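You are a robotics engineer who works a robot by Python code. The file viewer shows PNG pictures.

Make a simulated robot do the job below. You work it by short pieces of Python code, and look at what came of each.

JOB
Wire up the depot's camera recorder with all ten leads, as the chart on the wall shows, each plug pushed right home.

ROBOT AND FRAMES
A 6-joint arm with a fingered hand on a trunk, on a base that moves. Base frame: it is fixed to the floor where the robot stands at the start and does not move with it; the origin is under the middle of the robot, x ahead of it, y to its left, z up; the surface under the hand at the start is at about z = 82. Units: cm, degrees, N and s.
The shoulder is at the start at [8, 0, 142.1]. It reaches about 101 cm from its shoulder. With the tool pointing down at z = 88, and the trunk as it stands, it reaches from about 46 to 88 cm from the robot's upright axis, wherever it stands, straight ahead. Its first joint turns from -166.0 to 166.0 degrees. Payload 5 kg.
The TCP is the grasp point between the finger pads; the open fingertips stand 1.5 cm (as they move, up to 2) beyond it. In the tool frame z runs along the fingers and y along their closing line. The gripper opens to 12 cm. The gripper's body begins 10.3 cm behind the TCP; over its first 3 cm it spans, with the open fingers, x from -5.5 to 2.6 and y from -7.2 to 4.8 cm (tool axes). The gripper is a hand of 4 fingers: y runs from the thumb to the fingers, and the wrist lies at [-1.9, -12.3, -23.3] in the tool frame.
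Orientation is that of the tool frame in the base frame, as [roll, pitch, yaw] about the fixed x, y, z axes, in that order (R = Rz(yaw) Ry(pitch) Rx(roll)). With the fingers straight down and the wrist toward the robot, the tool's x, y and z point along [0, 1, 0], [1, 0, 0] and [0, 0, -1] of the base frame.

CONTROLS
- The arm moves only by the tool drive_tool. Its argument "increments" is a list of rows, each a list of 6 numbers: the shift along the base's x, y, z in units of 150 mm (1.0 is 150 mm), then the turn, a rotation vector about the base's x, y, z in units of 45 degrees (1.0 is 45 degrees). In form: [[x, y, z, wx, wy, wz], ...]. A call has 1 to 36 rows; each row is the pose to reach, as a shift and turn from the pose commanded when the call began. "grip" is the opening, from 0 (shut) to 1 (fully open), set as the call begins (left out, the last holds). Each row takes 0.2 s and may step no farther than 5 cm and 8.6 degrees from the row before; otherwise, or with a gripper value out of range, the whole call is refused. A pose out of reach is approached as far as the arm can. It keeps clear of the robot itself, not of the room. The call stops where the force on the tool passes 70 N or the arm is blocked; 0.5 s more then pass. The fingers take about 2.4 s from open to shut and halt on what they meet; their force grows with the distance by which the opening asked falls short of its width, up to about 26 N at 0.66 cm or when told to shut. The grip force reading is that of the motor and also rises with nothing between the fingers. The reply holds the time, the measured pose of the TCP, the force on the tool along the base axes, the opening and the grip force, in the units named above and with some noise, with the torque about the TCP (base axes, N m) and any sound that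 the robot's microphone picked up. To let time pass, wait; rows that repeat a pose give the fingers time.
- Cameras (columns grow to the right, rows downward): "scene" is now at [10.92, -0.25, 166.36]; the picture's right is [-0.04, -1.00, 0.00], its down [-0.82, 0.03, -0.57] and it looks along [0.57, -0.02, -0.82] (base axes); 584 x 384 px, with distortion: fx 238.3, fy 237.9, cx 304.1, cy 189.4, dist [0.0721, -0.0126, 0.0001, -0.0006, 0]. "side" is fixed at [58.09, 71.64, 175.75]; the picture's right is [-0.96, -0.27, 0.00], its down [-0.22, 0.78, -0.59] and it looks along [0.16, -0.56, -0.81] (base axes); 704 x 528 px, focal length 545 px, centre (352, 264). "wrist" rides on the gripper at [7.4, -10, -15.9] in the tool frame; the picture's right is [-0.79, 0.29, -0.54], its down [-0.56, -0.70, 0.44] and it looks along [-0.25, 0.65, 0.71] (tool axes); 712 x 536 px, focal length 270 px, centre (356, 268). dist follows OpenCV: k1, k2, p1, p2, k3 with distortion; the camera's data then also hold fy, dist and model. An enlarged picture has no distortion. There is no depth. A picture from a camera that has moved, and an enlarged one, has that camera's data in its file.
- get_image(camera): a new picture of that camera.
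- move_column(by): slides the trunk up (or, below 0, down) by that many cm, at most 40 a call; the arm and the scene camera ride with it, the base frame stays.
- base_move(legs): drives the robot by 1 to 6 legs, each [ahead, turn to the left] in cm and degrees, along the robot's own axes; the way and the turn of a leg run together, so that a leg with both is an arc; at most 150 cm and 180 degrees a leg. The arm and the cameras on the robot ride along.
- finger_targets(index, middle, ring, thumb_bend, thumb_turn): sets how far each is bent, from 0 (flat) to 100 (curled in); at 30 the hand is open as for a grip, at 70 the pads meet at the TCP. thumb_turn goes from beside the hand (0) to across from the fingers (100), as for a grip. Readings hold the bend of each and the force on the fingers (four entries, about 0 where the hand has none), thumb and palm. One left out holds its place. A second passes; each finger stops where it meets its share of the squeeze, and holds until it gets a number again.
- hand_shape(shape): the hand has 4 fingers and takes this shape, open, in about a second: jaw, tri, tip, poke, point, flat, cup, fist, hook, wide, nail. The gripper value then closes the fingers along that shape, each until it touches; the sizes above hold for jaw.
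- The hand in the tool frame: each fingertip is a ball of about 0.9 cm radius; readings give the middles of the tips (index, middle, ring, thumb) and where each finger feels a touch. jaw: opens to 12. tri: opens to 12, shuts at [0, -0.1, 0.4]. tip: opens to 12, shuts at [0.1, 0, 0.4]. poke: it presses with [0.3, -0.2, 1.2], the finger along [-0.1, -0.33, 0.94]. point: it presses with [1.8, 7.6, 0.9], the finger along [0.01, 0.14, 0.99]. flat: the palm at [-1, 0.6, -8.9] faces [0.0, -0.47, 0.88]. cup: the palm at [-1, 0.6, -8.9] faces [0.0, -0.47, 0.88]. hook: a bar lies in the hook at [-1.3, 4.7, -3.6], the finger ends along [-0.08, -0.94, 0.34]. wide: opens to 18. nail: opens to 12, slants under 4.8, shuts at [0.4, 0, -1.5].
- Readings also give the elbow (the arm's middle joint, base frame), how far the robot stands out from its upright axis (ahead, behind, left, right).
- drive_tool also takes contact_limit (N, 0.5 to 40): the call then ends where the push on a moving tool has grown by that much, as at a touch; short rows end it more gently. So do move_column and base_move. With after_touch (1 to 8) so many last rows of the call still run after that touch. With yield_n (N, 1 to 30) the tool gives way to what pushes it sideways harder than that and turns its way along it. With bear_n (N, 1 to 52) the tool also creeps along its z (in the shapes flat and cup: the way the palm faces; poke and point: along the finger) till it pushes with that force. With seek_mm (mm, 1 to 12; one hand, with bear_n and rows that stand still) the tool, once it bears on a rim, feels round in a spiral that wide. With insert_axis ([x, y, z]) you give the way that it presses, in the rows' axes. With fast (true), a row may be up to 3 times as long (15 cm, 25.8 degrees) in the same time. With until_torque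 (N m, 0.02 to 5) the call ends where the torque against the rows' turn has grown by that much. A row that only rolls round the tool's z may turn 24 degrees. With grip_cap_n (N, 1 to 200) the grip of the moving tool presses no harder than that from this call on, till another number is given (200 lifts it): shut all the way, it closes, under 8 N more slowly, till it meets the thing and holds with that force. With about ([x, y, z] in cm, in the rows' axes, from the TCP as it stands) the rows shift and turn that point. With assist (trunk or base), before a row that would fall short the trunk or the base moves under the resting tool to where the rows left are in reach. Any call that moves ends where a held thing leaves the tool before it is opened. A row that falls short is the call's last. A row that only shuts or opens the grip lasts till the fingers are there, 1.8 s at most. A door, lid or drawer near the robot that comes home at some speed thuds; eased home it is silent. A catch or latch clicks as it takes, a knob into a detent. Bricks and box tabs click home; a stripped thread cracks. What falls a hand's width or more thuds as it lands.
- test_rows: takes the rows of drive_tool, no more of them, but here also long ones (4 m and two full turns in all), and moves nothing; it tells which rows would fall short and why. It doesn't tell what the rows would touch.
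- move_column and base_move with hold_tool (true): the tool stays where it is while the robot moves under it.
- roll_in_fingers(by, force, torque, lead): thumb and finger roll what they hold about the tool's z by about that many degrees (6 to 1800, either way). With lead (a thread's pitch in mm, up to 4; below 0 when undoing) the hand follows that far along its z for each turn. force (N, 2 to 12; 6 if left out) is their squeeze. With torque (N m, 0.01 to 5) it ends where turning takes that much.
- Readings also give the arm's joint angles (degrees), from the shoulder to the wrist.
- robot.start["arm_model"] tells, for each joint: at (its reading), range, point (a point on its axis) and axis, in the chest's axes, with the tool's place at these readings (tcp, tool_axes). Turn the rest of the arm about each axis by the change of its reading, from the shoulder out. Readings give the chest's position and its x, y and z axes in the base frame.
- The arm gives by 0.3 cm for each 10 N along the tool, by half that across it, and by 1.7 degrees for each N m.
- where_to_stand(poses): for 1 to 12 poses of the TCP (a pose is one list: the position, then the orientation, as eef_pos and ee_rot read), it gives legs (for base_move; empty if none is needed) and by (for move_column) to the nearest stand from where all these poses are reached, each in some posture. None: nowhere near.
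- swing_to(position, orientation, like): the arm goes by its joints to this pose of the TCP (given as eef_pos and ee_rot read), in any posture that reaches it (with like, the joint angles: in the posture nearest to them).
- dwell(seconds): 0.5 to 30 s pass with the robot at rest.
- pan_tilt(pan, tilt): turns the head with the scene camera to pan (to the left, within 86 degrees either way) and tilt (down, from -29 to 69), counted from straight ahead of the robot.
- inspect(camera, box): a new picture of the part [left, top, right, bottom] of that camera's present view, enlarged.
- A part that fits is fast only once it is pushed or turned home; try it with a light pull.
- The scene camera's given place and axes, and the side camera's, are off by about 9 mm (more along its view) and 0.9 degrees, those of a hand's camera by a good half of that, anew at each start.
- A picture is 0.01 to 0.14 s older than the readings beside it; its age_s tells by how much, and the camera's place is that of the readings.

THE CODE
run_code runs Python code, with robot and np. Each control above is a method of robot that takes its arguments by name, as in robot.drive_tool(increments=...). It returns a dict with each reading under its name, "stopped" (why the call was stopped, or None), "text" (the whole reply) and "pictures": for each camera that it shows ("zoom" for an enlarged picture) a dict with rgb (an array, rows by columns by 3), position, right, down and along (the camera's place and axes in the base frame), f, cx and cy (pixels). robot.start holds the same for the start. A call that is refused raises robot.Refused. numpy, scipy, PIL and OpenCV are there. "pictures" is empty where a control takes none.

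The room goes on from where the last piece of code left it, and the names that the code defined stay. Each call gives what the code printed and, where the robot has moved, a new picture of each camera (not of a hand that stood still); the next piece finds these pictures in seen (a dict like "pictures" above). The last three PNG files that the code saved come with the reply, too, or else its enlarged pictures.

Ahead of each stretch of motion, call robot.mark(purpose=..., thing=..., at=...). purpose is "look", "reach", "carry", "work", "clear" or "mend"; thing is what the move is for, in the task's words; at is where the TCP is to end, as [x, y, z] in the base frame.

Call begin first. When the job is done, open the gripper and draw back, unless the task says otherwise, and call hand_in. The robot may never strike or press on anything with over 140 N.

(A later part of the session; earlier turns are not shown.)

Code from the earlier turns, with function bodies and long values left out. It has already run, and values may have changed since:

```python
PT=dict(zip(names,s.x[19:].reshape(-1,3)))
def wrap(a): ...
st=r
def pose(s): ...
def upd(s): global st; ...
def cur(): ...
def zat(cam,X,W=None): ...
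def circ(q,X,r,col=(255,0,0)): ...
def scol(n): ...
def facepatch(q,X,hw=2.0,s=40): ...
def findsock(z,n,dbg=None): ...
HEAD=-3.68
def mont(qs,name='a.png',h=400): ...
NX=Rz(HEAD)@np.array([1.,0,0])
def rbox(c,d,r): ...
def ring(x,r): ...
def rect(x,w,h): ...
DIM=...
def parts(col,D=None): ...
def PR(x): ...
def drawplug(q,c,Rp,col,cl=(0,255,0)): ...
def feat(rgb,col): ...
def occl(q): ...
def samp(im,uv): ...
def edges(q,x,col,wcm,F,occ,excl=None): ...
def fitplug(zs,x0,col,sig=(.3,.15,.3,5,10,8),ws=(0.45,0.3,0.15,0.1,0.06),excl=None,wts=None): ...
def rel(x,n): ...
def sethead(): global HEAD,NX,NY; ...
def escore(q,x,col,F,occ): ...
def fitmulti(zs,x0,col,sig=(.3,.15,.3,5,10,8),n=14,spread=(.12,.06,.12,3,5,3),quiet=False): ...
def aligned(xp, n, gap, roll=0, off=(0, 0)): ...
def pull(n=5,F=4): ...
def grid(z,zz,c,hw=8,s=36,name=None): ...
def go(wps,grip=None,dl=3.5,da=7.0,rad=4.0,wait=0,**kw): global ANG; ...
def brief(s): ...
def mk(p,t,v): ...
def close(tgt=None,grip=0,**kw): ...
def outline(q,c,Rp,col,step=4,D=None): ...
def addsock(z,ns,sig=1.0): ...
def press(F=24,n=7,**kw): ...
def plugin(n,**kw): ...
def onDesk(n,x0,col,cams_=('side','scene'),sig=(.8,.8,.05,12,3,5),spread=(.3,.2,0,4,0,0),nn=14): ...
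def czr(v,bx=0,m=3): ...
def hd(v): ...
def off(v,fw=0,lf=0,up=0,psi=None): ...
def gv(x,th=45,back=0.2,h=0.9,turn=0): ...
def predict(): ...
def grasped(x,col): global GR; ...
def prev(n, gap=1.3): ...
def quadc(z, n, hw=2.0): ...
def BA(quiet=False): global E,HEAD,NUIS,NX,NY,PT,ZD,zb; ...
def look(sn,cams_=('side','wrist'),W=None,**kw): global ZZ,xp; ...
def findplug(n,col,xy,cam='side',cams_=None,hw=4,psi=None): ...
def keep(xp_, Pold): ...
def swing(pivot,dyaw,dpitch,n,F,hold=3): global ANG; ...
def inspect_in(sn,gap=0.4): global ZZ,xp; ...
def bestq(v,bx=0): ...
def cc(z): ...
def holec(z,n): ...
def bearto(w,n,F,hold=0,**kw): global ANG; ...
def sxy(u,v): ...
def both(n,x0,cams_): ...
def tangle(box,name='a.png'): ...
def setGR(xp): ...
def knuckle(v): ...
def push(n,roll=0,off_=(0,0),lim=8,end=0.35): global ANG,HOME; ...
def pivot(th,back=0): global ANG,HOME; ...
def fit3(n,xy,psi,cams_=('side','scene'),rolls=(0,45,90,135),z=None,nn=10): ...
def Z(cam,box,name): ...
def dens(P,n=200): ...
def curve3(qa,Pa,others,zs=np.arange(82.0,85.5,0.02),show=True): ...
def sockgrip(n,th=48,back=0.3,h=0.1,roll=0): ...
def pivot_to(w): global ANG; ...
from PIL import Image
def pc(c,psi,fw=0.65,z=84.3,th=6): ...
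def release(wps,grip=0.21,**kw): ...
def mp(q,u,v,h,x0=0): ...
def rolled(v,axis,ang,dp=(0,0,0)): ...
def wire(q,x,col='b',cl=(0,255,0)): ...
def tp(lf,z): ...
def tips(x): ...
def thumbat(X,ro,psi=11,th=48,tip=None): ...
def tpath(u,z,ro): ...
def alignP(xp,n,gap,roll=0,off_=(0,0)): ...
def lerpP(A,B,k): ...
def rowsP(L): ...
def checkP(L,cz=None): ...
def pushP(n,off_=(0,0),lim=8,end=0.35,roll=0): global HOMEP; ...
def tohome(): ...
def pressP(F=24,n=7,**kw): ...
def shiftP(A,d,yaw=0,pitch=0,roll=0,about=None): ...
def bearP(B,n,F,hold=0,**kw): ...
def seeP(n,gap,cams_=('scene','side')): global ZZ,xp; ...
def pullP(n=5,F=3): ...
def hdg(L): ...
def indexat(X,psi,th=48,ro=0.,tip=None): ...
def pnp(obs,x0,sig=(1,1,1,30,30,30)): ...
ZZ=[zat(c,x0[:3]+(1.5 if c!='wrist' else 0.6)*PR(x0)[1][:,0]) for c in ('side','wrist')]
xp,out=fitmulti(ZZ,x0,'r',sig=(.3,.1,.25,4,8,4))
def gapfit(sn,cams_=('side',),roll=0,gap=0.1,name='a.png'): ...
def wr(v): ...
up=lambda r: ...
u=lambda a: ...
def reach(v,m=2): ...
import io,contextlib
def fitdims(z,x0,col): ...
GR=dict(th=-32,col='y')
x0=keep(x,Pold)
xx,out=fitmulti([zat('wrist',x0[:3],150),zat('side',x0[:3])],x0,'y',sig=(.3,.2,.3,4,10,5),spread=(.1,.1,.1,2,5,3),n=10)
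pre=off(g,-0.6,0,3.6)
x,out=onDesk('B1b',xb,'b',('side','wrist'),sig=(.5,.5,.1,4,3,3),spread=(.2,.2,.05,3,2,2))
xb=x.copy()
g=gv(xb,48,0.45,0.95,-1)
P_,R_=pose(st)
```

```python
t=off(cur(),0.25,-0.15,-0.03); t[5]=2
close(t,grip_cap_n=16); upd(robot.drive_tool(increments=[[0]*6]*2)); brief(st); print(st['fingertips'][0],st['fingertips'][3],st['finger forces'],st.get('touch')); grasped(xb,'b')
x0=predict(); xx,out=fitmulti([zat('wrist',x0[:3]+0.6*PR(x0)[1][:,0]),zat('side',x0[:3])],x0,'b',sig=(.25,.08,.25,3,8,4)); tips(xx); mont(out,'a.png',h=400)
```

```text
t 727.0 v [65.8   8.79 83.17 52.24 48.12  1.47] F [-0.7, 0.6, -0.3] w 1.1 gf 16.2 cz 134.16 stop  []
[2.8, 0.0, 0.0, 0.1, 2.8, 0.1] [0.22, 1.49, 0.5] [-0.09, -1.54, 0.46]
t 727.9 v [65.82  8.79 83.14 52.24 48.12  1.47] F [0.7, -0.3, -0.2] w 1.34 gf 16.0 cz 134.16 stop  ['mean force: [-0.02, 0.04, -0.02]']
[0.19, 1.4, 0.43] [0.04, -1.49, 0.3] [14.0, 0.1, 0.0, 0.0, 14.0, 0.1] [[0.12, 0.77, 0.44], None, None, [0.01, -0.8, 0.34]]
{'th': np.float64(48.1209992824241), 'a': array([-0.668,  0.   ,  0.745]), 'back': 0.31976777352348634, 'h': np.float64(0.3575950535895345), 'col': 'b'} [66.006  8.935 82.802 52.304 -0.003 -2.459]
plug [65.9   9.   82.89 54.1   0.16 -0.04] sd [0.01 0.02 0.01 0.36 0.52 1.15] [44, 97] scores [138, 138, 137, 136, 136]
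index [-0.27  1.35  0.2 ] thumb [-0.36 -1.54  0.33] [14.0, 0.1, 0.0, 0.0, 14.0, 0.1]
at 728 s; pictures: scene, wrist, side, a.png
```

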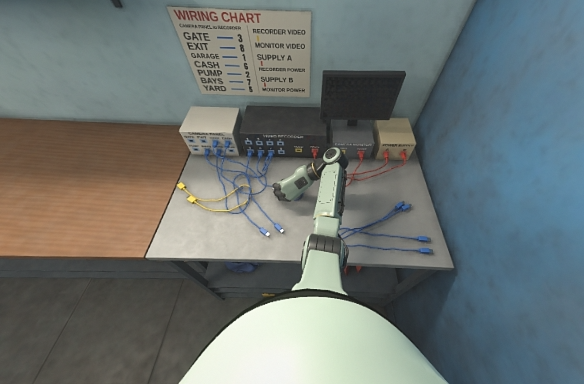

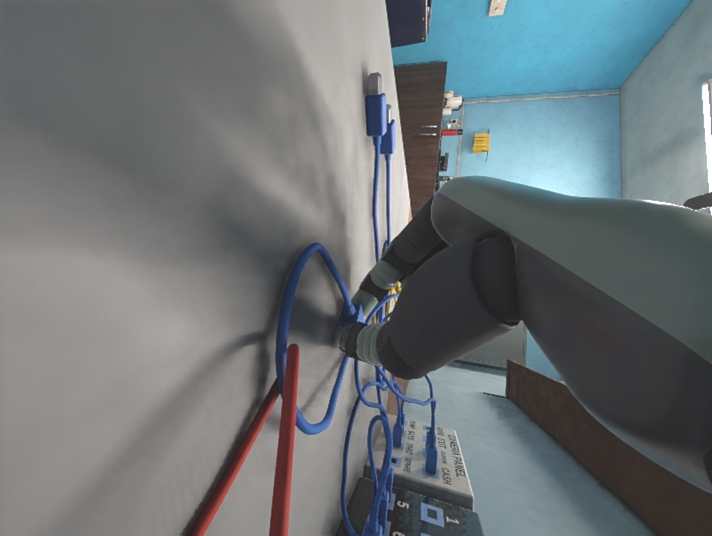

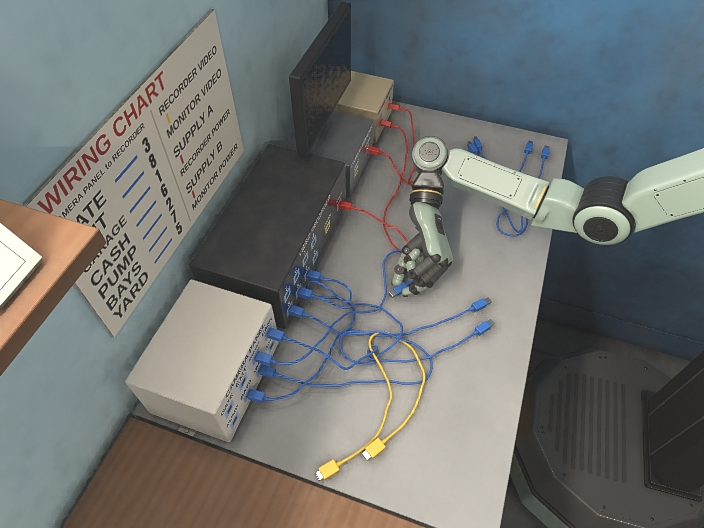

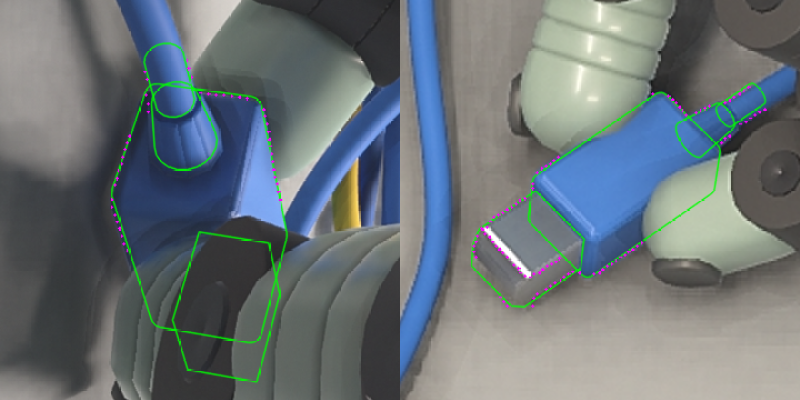

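```python
setGR(xx); v=cur(); p=prev('1',1.0); print(p,czr(p)); mk('carry','blue lead plug to recorder 1',p)
go([v+[0.5,0.3,3,-6,0,0],np.r_[71,12,90,25,48,0]],dl=2.0,rad=3,grip=0,grip_cap_n=200)
go([p+[-2.5,-1.5,0.8,5,0,0],p],dl=1.5,rad=3,contact_limit=3.5)
upd(robot.dwell(seconds=0.5)); print(st['fingertips'][0],st['fingertips'][3],st['finger forces'],st['text'][:0]); brief(st); look('1')
```

```text
in hand [ 0.31  0.1  -0.27] theta_eff 48.0
[81.221 21.448 90.819 -3.738 47.878  3.928] (125, 156)
rows 7 margin 6.4 elbow z 99 max dq 6.0 end [   6.   25.   86.   55.  -91. -127.]
t 729.7 v [70.97 12.25 90.04 25.15 48.    0.4 ] F [-0.8, -1.1, -0.7] w 1.07 gf 25.5 cz 134.16 stop  []
rows 12 margin 25.8 elbow z 99 max dq 3.0 end [ -9.  29.  79.  35. -58. -97.]
t 736.0 v [81.21 21.2  90.65 -3.79 47.64  3.85] F [-0.1, -0.1, -0.4] w 1.06 gf 26.3 cz 134.16 stop  []
[0.21, 1.11, 0.4] [-0.01, -1.31, 0.36] [23.2, 0.0, 0.0, 0.0, 24.0, 0.0] 
t 736.5 v [81.2  21.2  90.65 -3.79 47.64  3.85] F [-0.4, -0.9, 0.2] w 1.06 gf 26.1 cz 134.16 stop  ['mean force: [-0.07, -0.96, -0.46]']
plug [81.36 21.36 91.1  -0.52 13.13 -3.75] sd [0.01 0.02 0.03 0.95 1.63 0.97] [87, 25] scores [96, 89, 80, 80, 80]
1 tip rel [-1.15  0.11  1.16] body front rel [-2.49  0.04  0.85] ang [ 3.1 13.1 -3.8]
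vs predicted [-0.07  0.26  0.7 ] [ 0.5 13.4 -3.1]
at 737 s; pictures: scene, wrist, side, a.png
```

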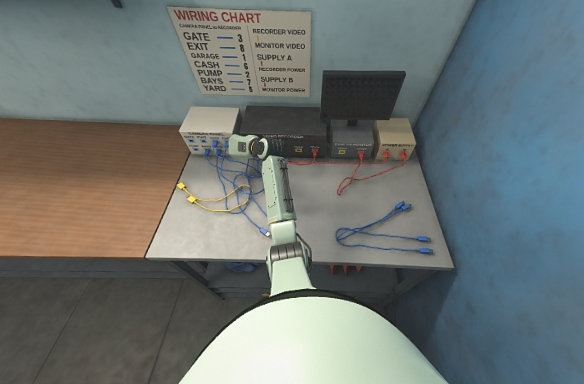

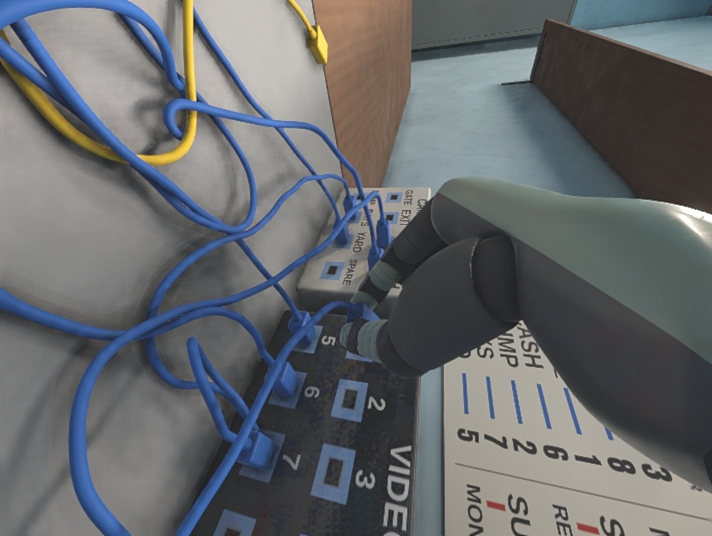

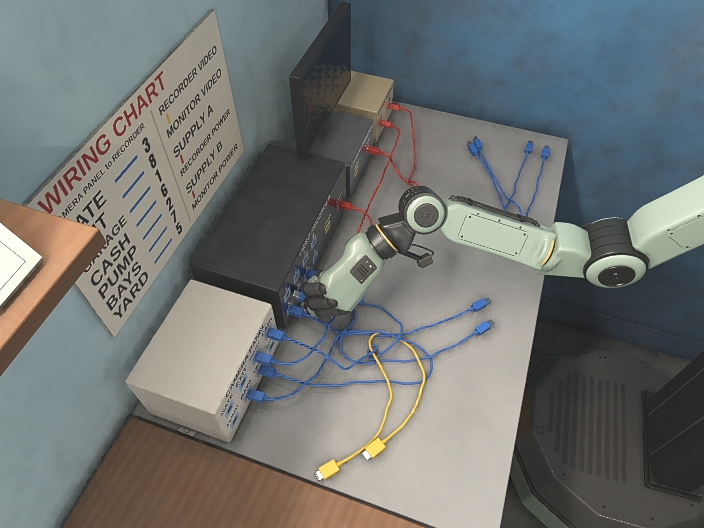

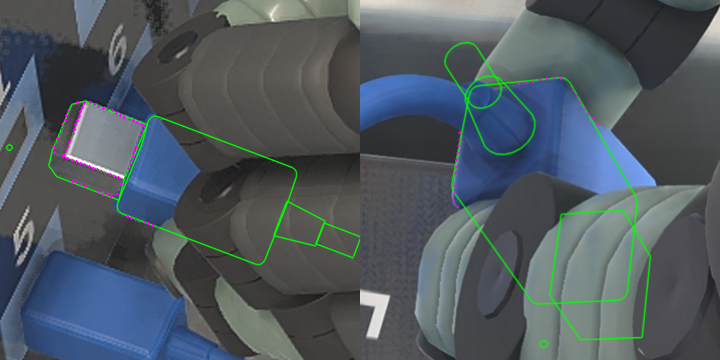

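```python
def look2(sn,pitches=(0,12,24,36),cams_=('side','wrist'),n=8,sig=(.3,.1,.25,4,12,5)):
    global xp,ZZ
    x0=predict(); x0[3]=wrap(x0[3]); col=scol(sn); P_,R_=pose(st); T=np.array(st['fingertips']); mid=P_+R_@(T[0]+T[3])/2
    ZZ=[zat(c,x0[:3]+(1.5 if c!='wrist' else 0.6)*PR(x0)[1][:,0]) for c in cams_]; best=None
    for p in pitches:
        x=x0.copy(); x[4]+=p; x[:3]=mid+PR(x)[1]@(PR(x0)[1].T@(x0[:3]-mid)); f=io.StringIO()
        with contextlib.redirect_stdout(f): xx,out=fitmulti(ZZ,x,col,sig=sig,n=n)
        sc=float(f.getvalue().split('scores [')[1].split(',')[0]); print(p,xx.round(2),sc)
        if best is None or sc>best[0]: best=(sc,xx,out)
    xp=best[1]; rel(xp,sn); tips(xp)
    for k in best[2]: circ(k,PT[sn],0.05,(0,255,0))
    mont(best[2],h=400)
look2('1')
```

```text
0 [81.26 21.42 91.3   6.47 28.91 -5.03] 62.0
12 [81.29 21.45 91.31  6.94 30.79 -5.99] 74.0
24 [81.34 21.14 90.7   0.59 23.36 -3.43] 65.0
36 [81.34 21.16 90.73  0.99 23.91 -3.32] 63.0
1 tip rel [-1.58  0.49  2.16] body front rel [-2.75  0.27  1.45] ang [10.6 30.8 -6. ]
index [-0.04  0.89 -0.66] thumb [-0.38 -1.52 -0.63] [23.2, 0.0, 0.0, 0.0, 24.0, 0.0]
at 740 s; pictures: a.png
```

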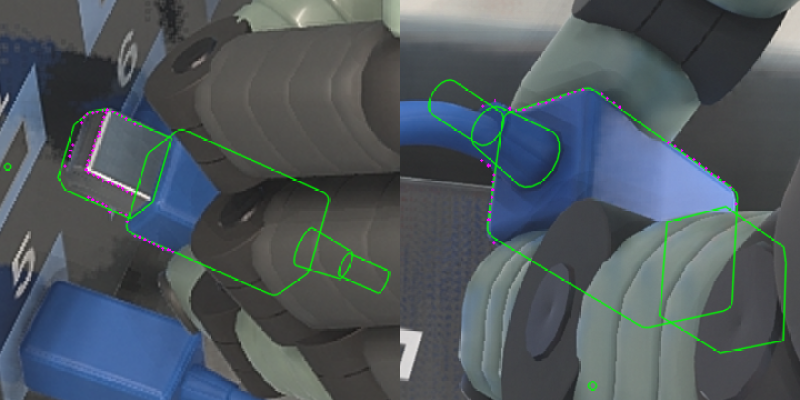

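```python
p=Z('side',[300,90,460,290],'t1.png'); p=Z('scene',[240,140,400,210],'t2.png')
im=robot.get_image(camera='wrist')['pictures']['wrist']['rgb']; Image.fromarray(im).save('t3.png'); print(st['ft_force'] if 'ft_force' in st else st.keys())
```

```text
dict_keys(['stopped', 'text', 'time_s', 'eef_pos', 'ee_rot', 'wrist_force', 'mean force', 'ft_torque', 'width', 'grip_force', 'shape', 'bend', 'finger forces', 'fingertips', 'touch', 'joint angles', 'elbow', 'trunk travel left (down, up)', 'robot x, y, heading', 'stands out', 'chest position', 'chest axes', 'head pan, tilt', 'pictures'])
at 744 s; pictures: t1.png, t2.png, t3.png
```

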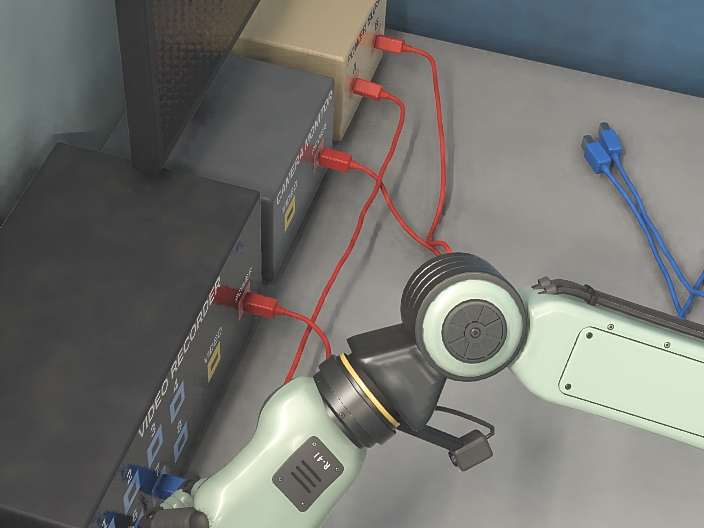

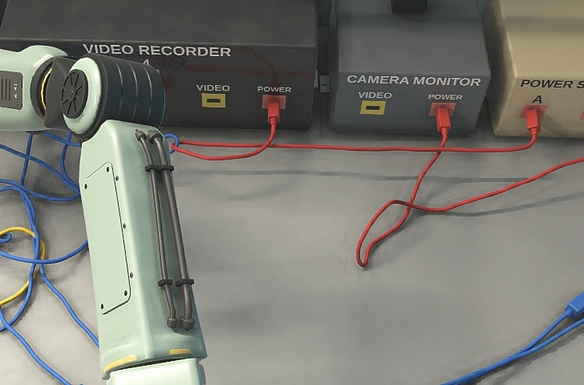

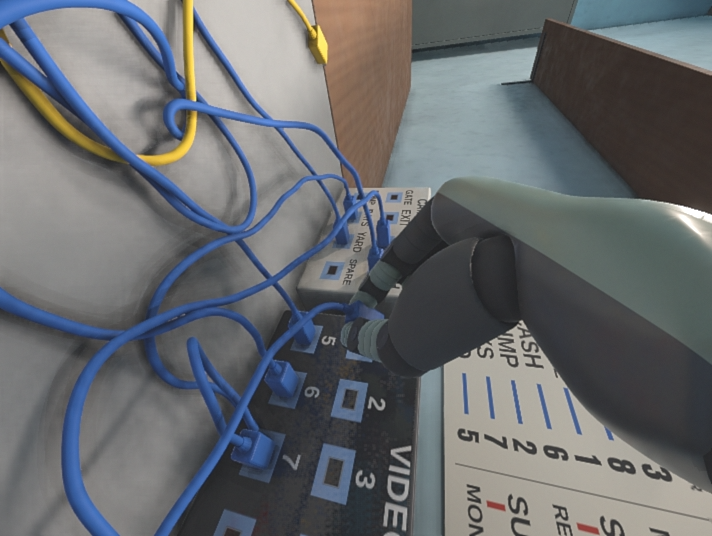

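```python
for hd_,th in ((45,64),(40,64),(35,64)):
    e=np.r_[77,27,90.6,hd_,th,0]; print(hd_,czr(e),wr(e))
e=np.r_[77,27,90.6,40,64,0]; mk('mend','draw slack for the blue lead through the red bight',e)
v=cur(); go([np.r_[78,20.5,91,20,56,2],np.r_[77,21.5,91,40,64,0]],dl=1.5,rad=1.5)
go([e],dl=1.0,contact_limit=5,grip=0,grip_cap_n=12); upd(robot.dwell(seconds=1.0)); brief(st)
x0=predict(); mont([zat('wrist',x0[:3],140),zat('side',x0[:3])],'a.png'); p=Z('scene',[220,140,380,210],'t2.png')
```

```text
45 (121, 139) (array([ 71.2,   3.8, 102.8]), array([71.4,  7.3, 91.2]), array([76.1, 29.6, 94.1]))
40 (123, 142) (array([ 69.2,   4.4, 102.8]), array([69.7,  7.8, 91.2]), array([76.3, 29.7, 94.1]))
35 (124, 144) (array([ 67.3,   5.2, 102.8]), array([68.1,  8.5, 91.2]), array([76.6, 29.7, 94.1]))
rows 9 margin 17.3 elbow z 100 max dq 8.0 end [   1.   36.   60.   69.  -84. -155.]
t 746.0 v [76.94 21.5  91.06 39.93 64.1  -0.13] F [-0.2, -0.9, 1.3] w 1.0 gf 26.0 cz 134.16 stop  []
rows 8 margin 17.5 elbow z 103 max dq 1.0 end [  -4.   36.   59.   68.  -79. -154.]
t 748.8 v [76.94 26.91 90.67 39.76 64.1  -0.26] F [0.0, -3.8, -1.1] w 1.16 gf 12.3 cz 134.24 stop  []
t 749.9 v [76.93 26.96 90.66 39.93 64.1  -0.13] F [-0.1, -3.3, -1.1] w 1.16 gf 12.1 cz 134.24 stop  ['mean force: [-0.56, -3.51, -0.94]']
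at 751 s; pictures: scene, wrist, side, a.png, t2.png
```

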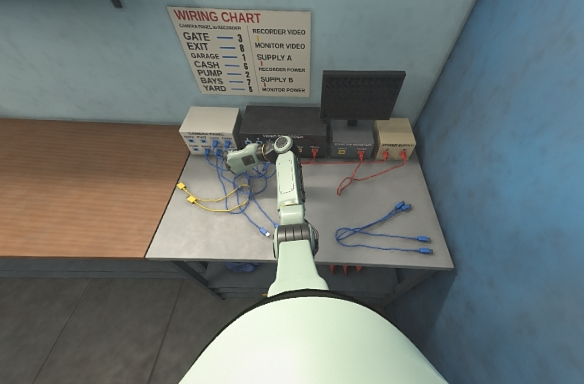

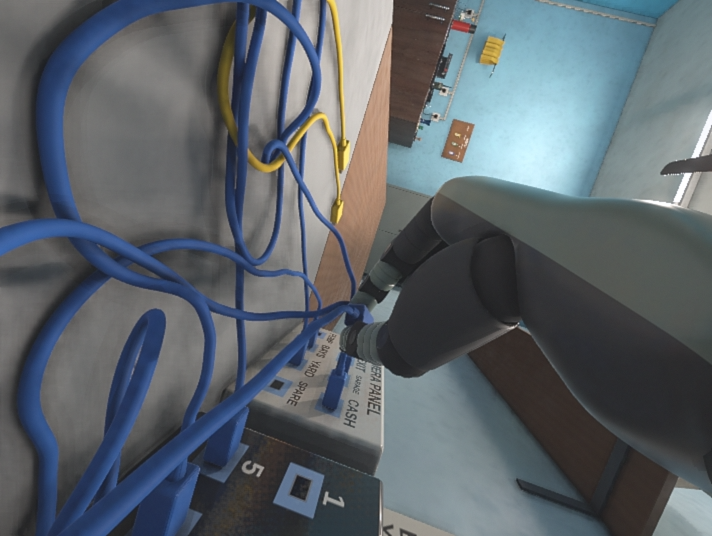

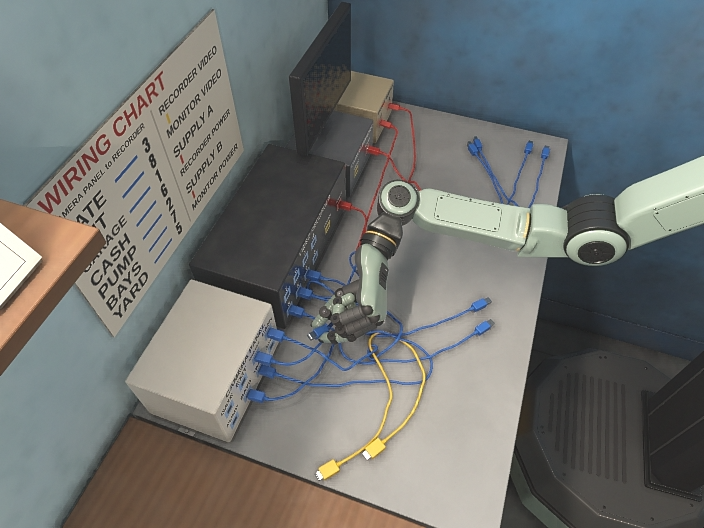

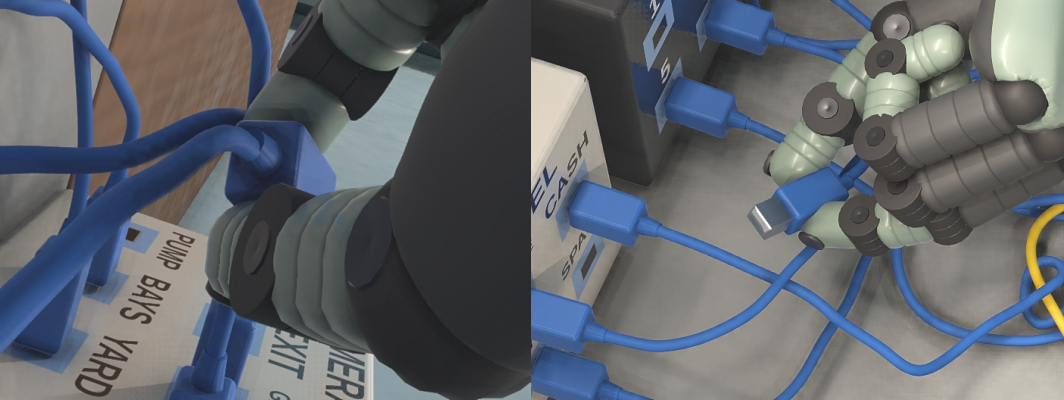

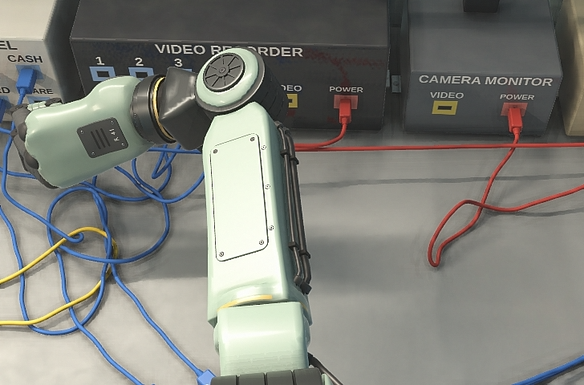

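```python
upd(robot.dwell(seconds=0.5)); brief(st)
look2('1',pitches=(0,12,24),n=6)
p=Z('side',[300,190,420,330],'t1.png'); p=Z('wrist',[0,200,300,536],'t2.png')
```

```text
t 751.1 v [76.93 26.96 90.67 39.93 64.1  -0.13] F [-1.0, -2.4, -0.3] w 1.16 gf 12.4 cz 134.24 stop  ['mean force: [-0.27, -2.78, -0.54]']
0 [76.93 27.02 90.87 48.65 28.29 -5.25] 54.0
12 [76.94 27.05 90.87 48.66 28.86 -5.08] 54.0
24 [76.86 26.63 90.95 44.55 33.88 -4.69] 52.0
1 tip rel [-7.13  7.27  1.61] body front rel [-7.88  6.31  0.96] ang [52.3 28.3 -5.3]
index [ 0.02  1.13 -0.33] thumb [-0.29 -1.5   0.03] [10.8, 0.0, 0.0, 0.0, 12.1, 0.0]
at 751 s; pictures: scene, wrist, side, a.png, t1.png, t2.png
```

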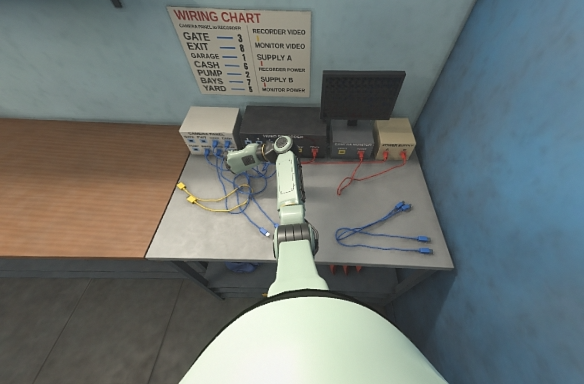

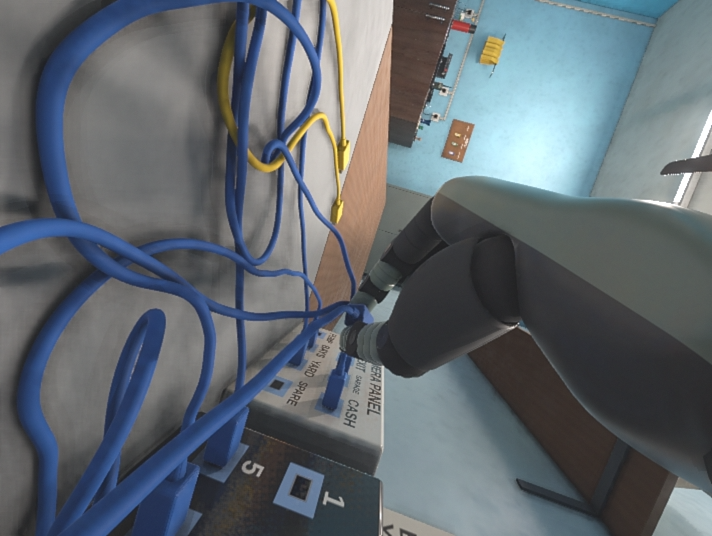

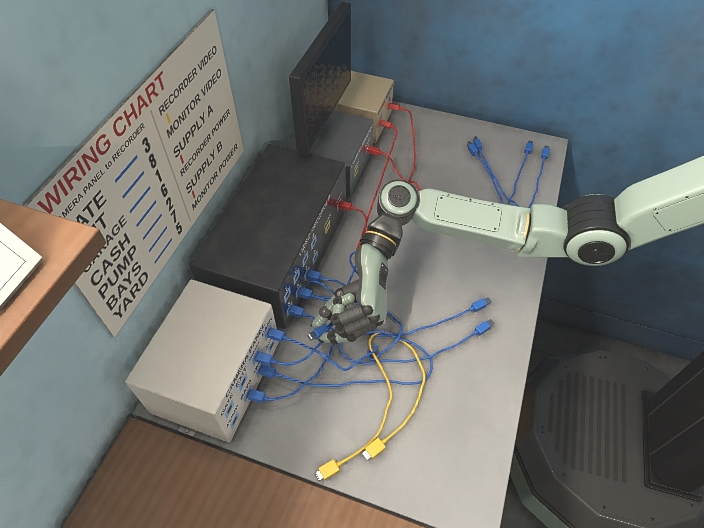

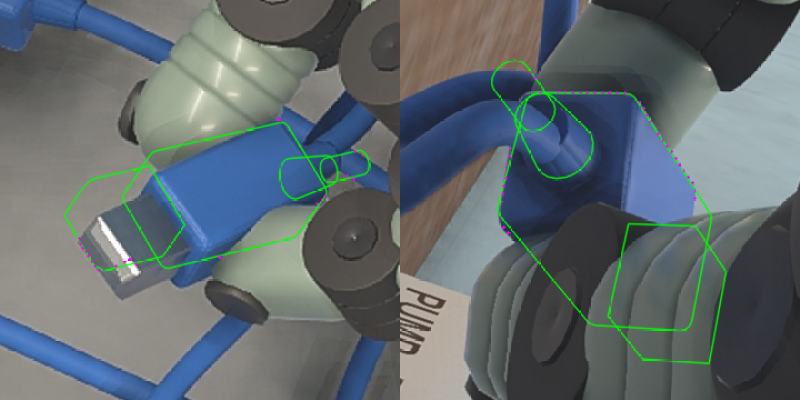

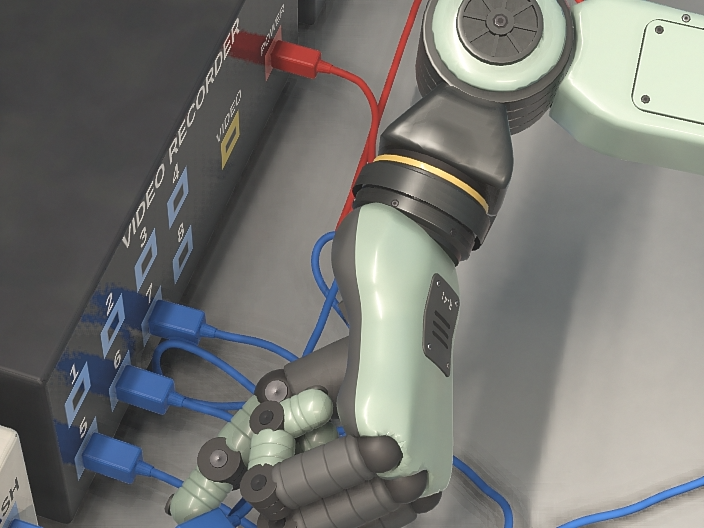

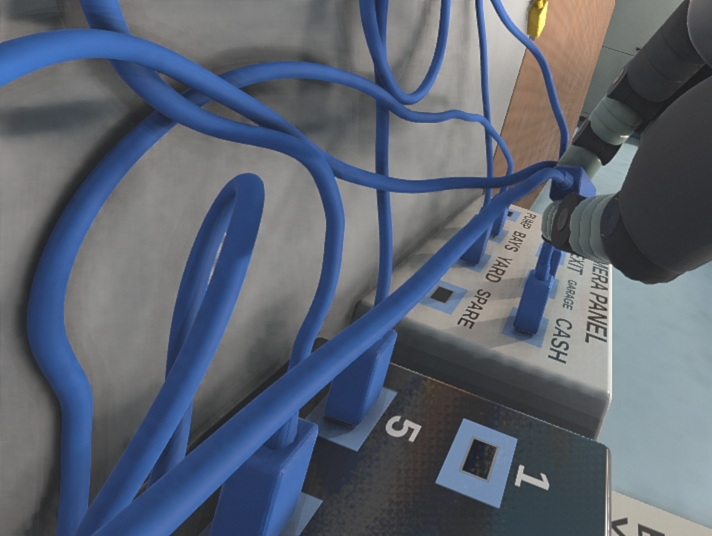

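```python
upd(robot.dwell(seconds=3)); brief(st)
upd(robot.dwell(seconds=0.5)); brief(st)
x0=np.r_[76.9,27.1,90.7,50,18,-4]; ZZ=[zat('side',x0[:3]+PR(x0)[1][:,0]),zat('wrist',x0[:3])]
xp,out=fitmulti(ZZ,x0,'b',sig=(.4,.4,.4,8,12,6),spread=(.2,.2,.2,5,8,4),n=24); mont(out,h=400); tips(xp)
```

```text
t 754.1 v [76.96 27.06 90.53 39.93 64.1  -0.13] F [-0.6, -3.0, -1.5] w 1.16 gf 11.9 cz 134.24 stop  ['mean force: [-0.13, -3.07, -0.61]']
t 754.7 v [76.96 27.06 90.53 39.93 64.1  -0.13] F [0.7, -2.3, -0.9] w 1.16 gf 11.9 cz 134.24 stop  ['mean force: [-0.36, -3.08, -0.83]']
plug [76.82 27.   90.75 56.99 21.41 -9.66] sd [0.01 0.03 0.01 0.35 0.85 1.38] [69, 36] scores [117, 115, 115, 115, 113]
index [ 0.36  1.05 -0.36] thumb [-0.32 -1.51  0.  ] [10.7, 0.0, 0.0, 0.1, 12.2, 0.1]
at 755 s; pictures: scene, wrist, side, a.png
```

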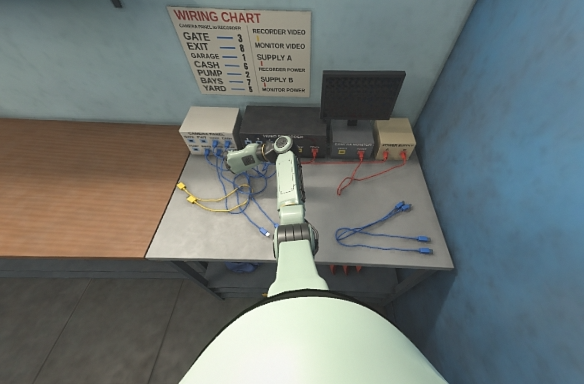

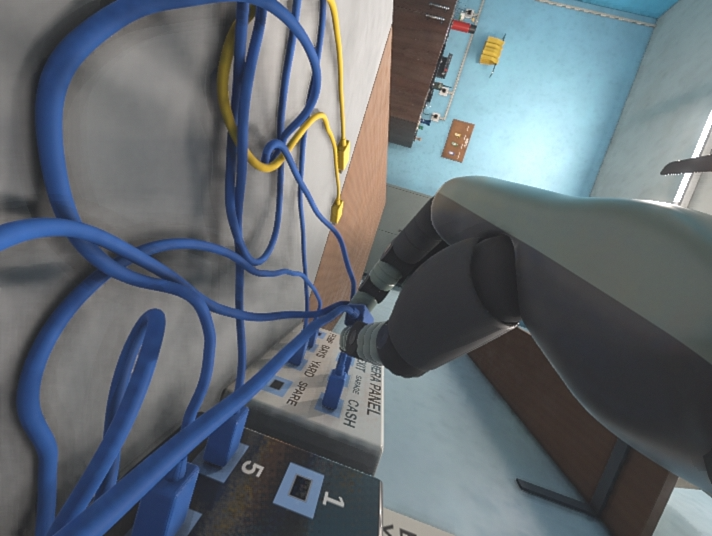

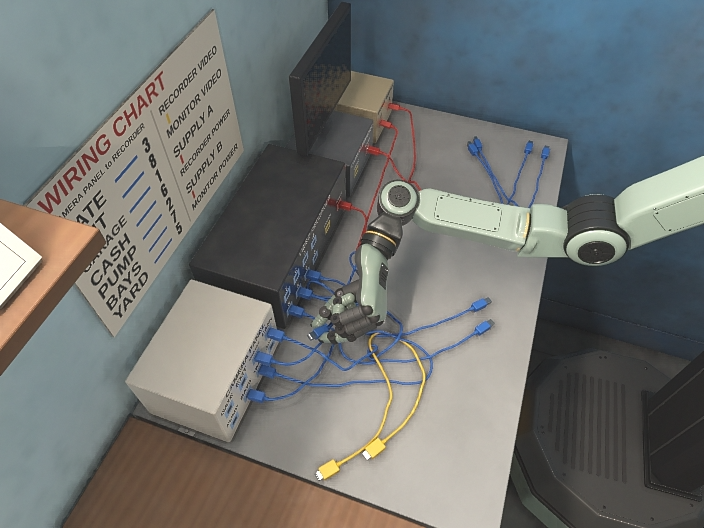

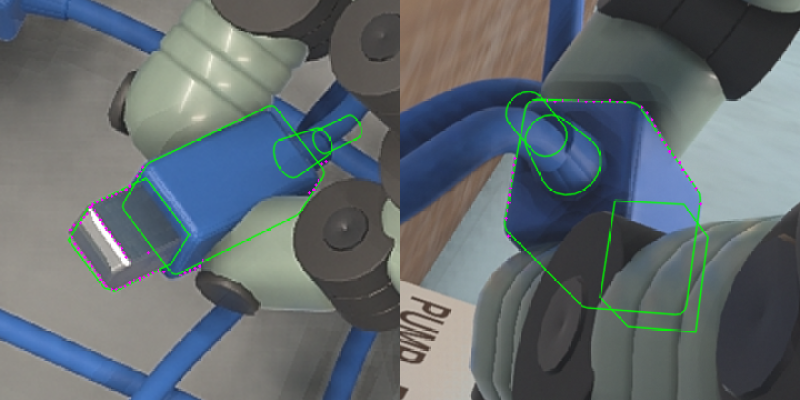

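```python
for h_ in (55,65,75): print(h_,czr(np.r_[58,24,88.5,h_,60,0]),czr(np.r_[63,20,89.5,h_,60,0]))
e=np.r_[57.5,24.5,88.5,62,60,0]; mk('mend','draw slack for the blue lead through the red bight',e)
go([np.r_[74,23,91.5,45,62,0],np.r_[66,20.5,91,55,60,0],np.r_[62.5,18.5,89.5,60,60,0]],dl=2.0,rad=3)
upd(robot.dwell(seconds=0.5)); brief(st)
p=Z('side',[300,190,460,330],'t1.png'); p=Z('scene',[240,140,380,210],'t2.png')
```

```text
55 (131, 147) (128, 155)
65 (129, 155) (133, 150)
75 (150, 151) (145, 145)
rows 11 margin 5.9 elbow z 99 max dq 4.0 end [   5.   26.   76.   69. -109. -155.]
t 757.2 v [62.56 18.56 89.54 60.06 60.2   0.15] F [0.5, -0.5, 0.1] w 1.18 gf 12.1 cz 134.24 stop  []
t 757.8 v [62.57 18.57 89.56 60.05 60.1   0.2 ] F [0.2, 0.0, -0.3] w 1.18 gf 11.9 cz 134.24 stop  ['mean force: [0.21, -0.15, -0.44]']
at 758 s; pictures: scene, wrist, side, t1.png, t2.png
```

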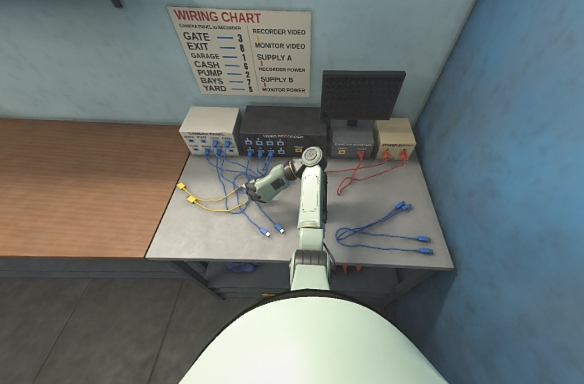

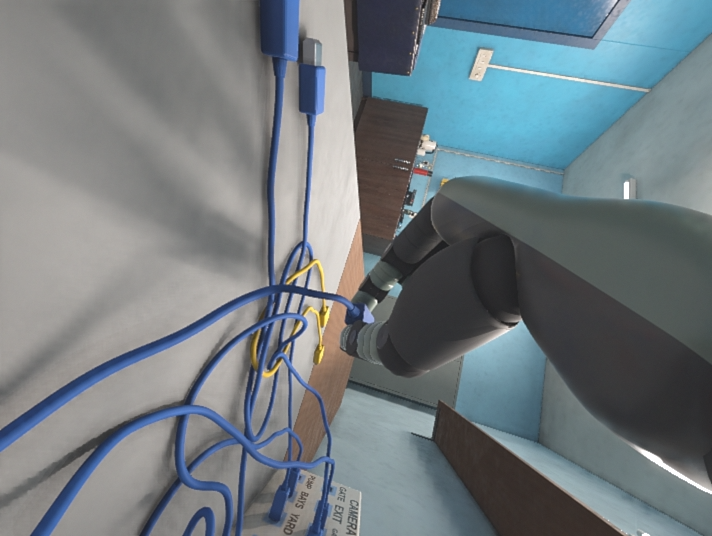

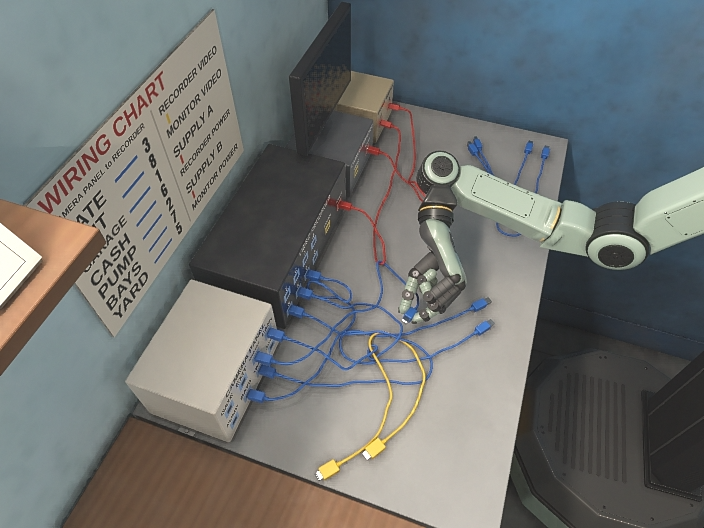

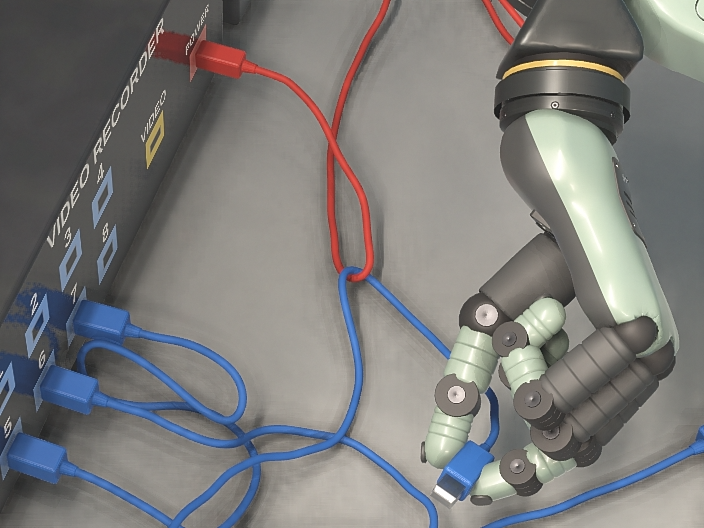

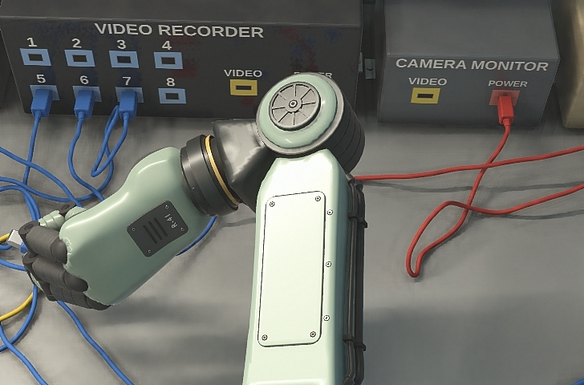

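```python
e=np.r_[58,25,88.5,62,60,0]
go([e],dl=1.0,contact_limit=4); upd(robot.dwell(seconds=0.5)); brief(st)
p=Z('side',[280,200,460,380],'t1.png')
```

```text
rows 10 margin 6.0 elbow z 97 max dq 1.0 end [  -2.   20.   84.   69. -105. -152.]
t 761.7 v [58.42 24.59 88.62 62.19 59.9   0.05] F [0.8, -1.5, -0.8] w 1.19 gf 12.0 cz 134.24 stop stopped in row 10: the force on the tool changed by as much as was asked; the commanded pose now lies on the r []
t 762.3 v [58.4  24.58 88.62 62.16 59.9   0.15] F [0.9, -2.4, 0.2] w 1.19 gf 12.1 cz 134.24 stop  ['mean force: [1.06, -1.91, -0.42]']
at 762 s; pictures: scene, wrist, side, t1.png
```

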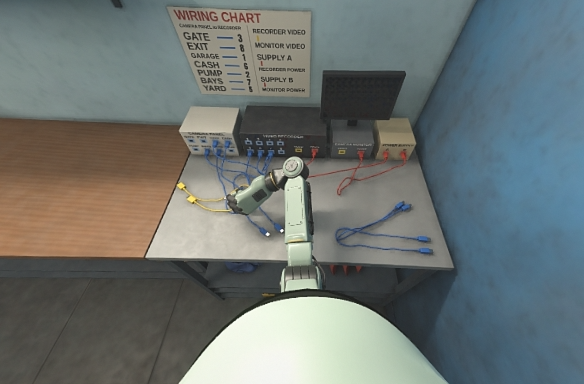

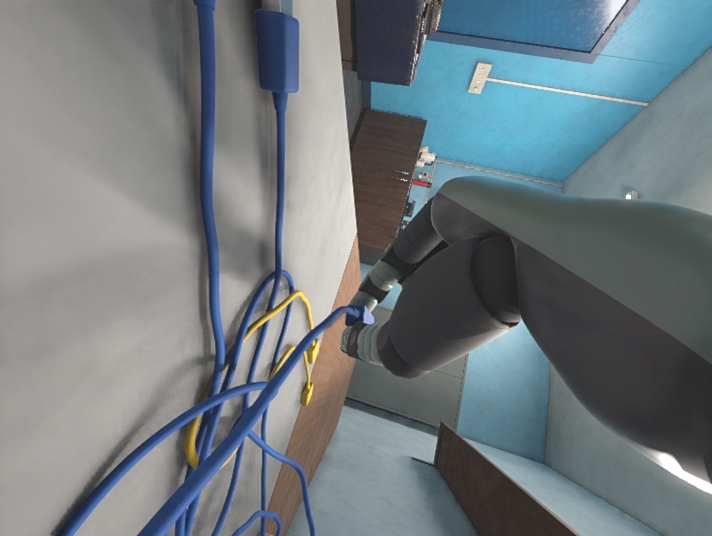

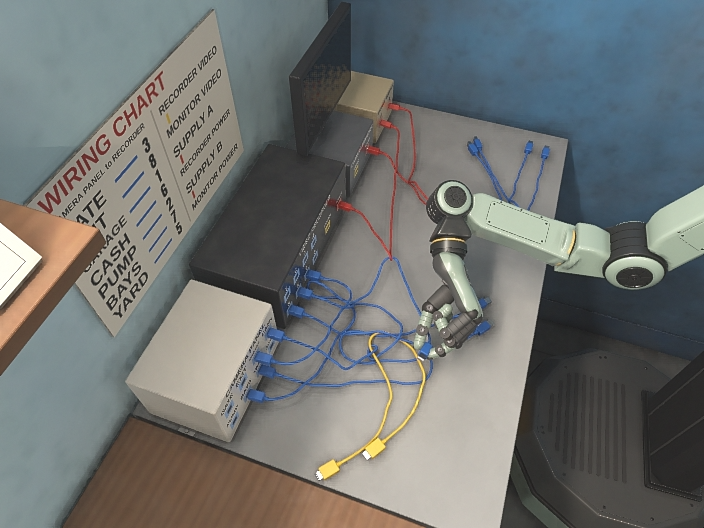

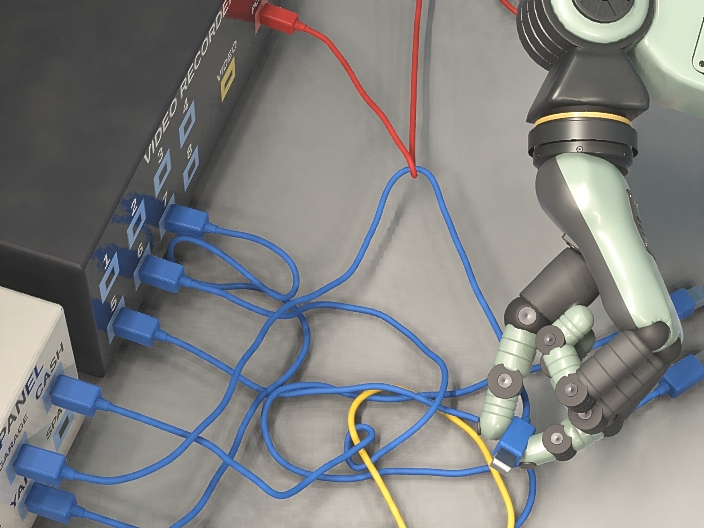

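```python
x0=np.r_[58.5,24.8,88.7,72,20,-5]; ZZ=[zat('side',x0[:3]+PR(x0)[1][:,0]),zat('wrist',x0[:3])]
xp,out=fitmulti(ZZ,x0,'b',sig=(.4,.4,.4,8,14,6),spread=(.2,.2,.2,5,10,4),n=24); mont(out,h=400); tips(xp); setGR(xp); print(st['fingertips'][0],st['fingertips'][3])
```

```text
plug [58.25 24.54 88.85 77.04 20.   -7.4 ] sd [0.01 0.02 0.01 0.39 0.39 1.08] [67, 24] scores [116, 114, 111, 109, 108]
index [ 0.27  1.05 -0.31] thumb [-0.33 -1.57 -0.03] [10.3, 0.0, 0.0, 0.0, 11.8, 0.1]
in hand [0.08 0.24 0.18] theta_eff 39.3
[0.2, 1.2, 0.39] [-0.09, -1.49, 0.33]
at 762 s; pictures: a.png
```

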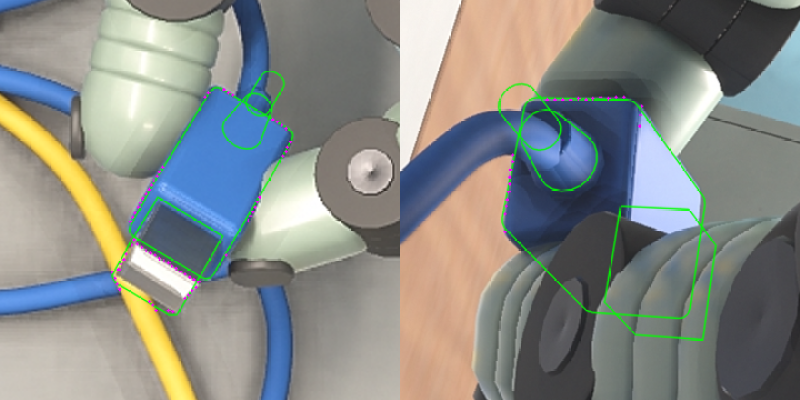

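```python
v=cur(); e=v+[0,0,-0.8,-1,8,0]; print(czr(e),wr(e))
go([e],dl=0.6,da=3); upd(robot.dwell(seconds=1.0)); brief(st)
p=prev('1',1.2); p[3:]=[HEAD-5,50,3]; p[:3]=PT['1']-4.1*NX; mk('carry','blue lead plug to recorder 1',p)
go([np.r_[62,19,90,50,62,0],np.r_[72,17,92.5,15,54,0],p+[-2,-0.7,0.6,3,0,0],p],dl=2.2,rad=3,grip=0,grip_cap_n=200)
upd(robot.dwell(seconds=0.5)); brief(st); print(st['fingertips'][0],st['fingertips'][3],st['finger forces'])
GR['a']=np.array([-np.cos(np.radians(48)),0,np.sin(np.radians(48))]); GR['h']=-0.1; GR['back']=0.1
look2('1',pitches=(0,12),n=5,sig=(.3,.15,.3,8,12,6))
```

```text
(131, 153) (array([58.9,  0. , 98.6]), array([58.5,  4.1, 87.2]), array([56.7, 26.6, 91.4]))
rows 5 margin 9.6 elbow z 97 max dq 3.0 end [  -0.   19.   81.   74. -102. -160.]
t 763.7 v [58.41 24.4  87.68 61.1  68.   -0.  ] F [1.5, -2.5, -0.8] w 1.18 gf 12.2 cz 134.24 stop  []
t 764.7 v [58.4  24.4  87.68 61.11 67.8  -0.04] F [1.0, -1.6, -0.6] w 1.15 gf 12.1 cz 134.24 stop  ['mean force: [0.73, -2.01, -0.31]']
rows 15 margin 12.8 elbow z 97 max dq 6.0 end [-12.  27.  81.  28. -53. -92.]
t 768.0 v [81.21 21.37 90.65 -8.71 49.8   3.04] F [-0.6, -0.6, 0.5] w 0.89 gf 26.2 cz 134.28 stop  []
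t 768.6 v [81.16 21.36 90.65 -8.66 49.89  2.9 ] F [0.8, 0.0, 0.0] w 0.86 gf 26.1 cz 134.28 stop  ['mean force: [0.02, -0.23, -0.03]']
[0.22, 1.14, 0.48] [0.05, -1.34, 0.24] [23.0, 0.0, 0.0, 0.0, 23.3, 0.1]
0 [81.1  21.48 90.78 -1.05 11.42 -1.43] 113.0
12 [81.07 21.37 90.87 -6.79 15.9  -1.57] 80.0
1 tip rel [-1.4   0.19  0.76] body front rel [-2.75  0.13  0.49] ang [ 2.6 11.4 -1.4]
index [ 0.14  1.03 -0.21] thumb [-0.26 -1.43 -0.06] [23.0, 0.0, 0.0, 0.0, 23.3, 0.1]
at 769 s; pictures: scene, wrist, side, a.png
```

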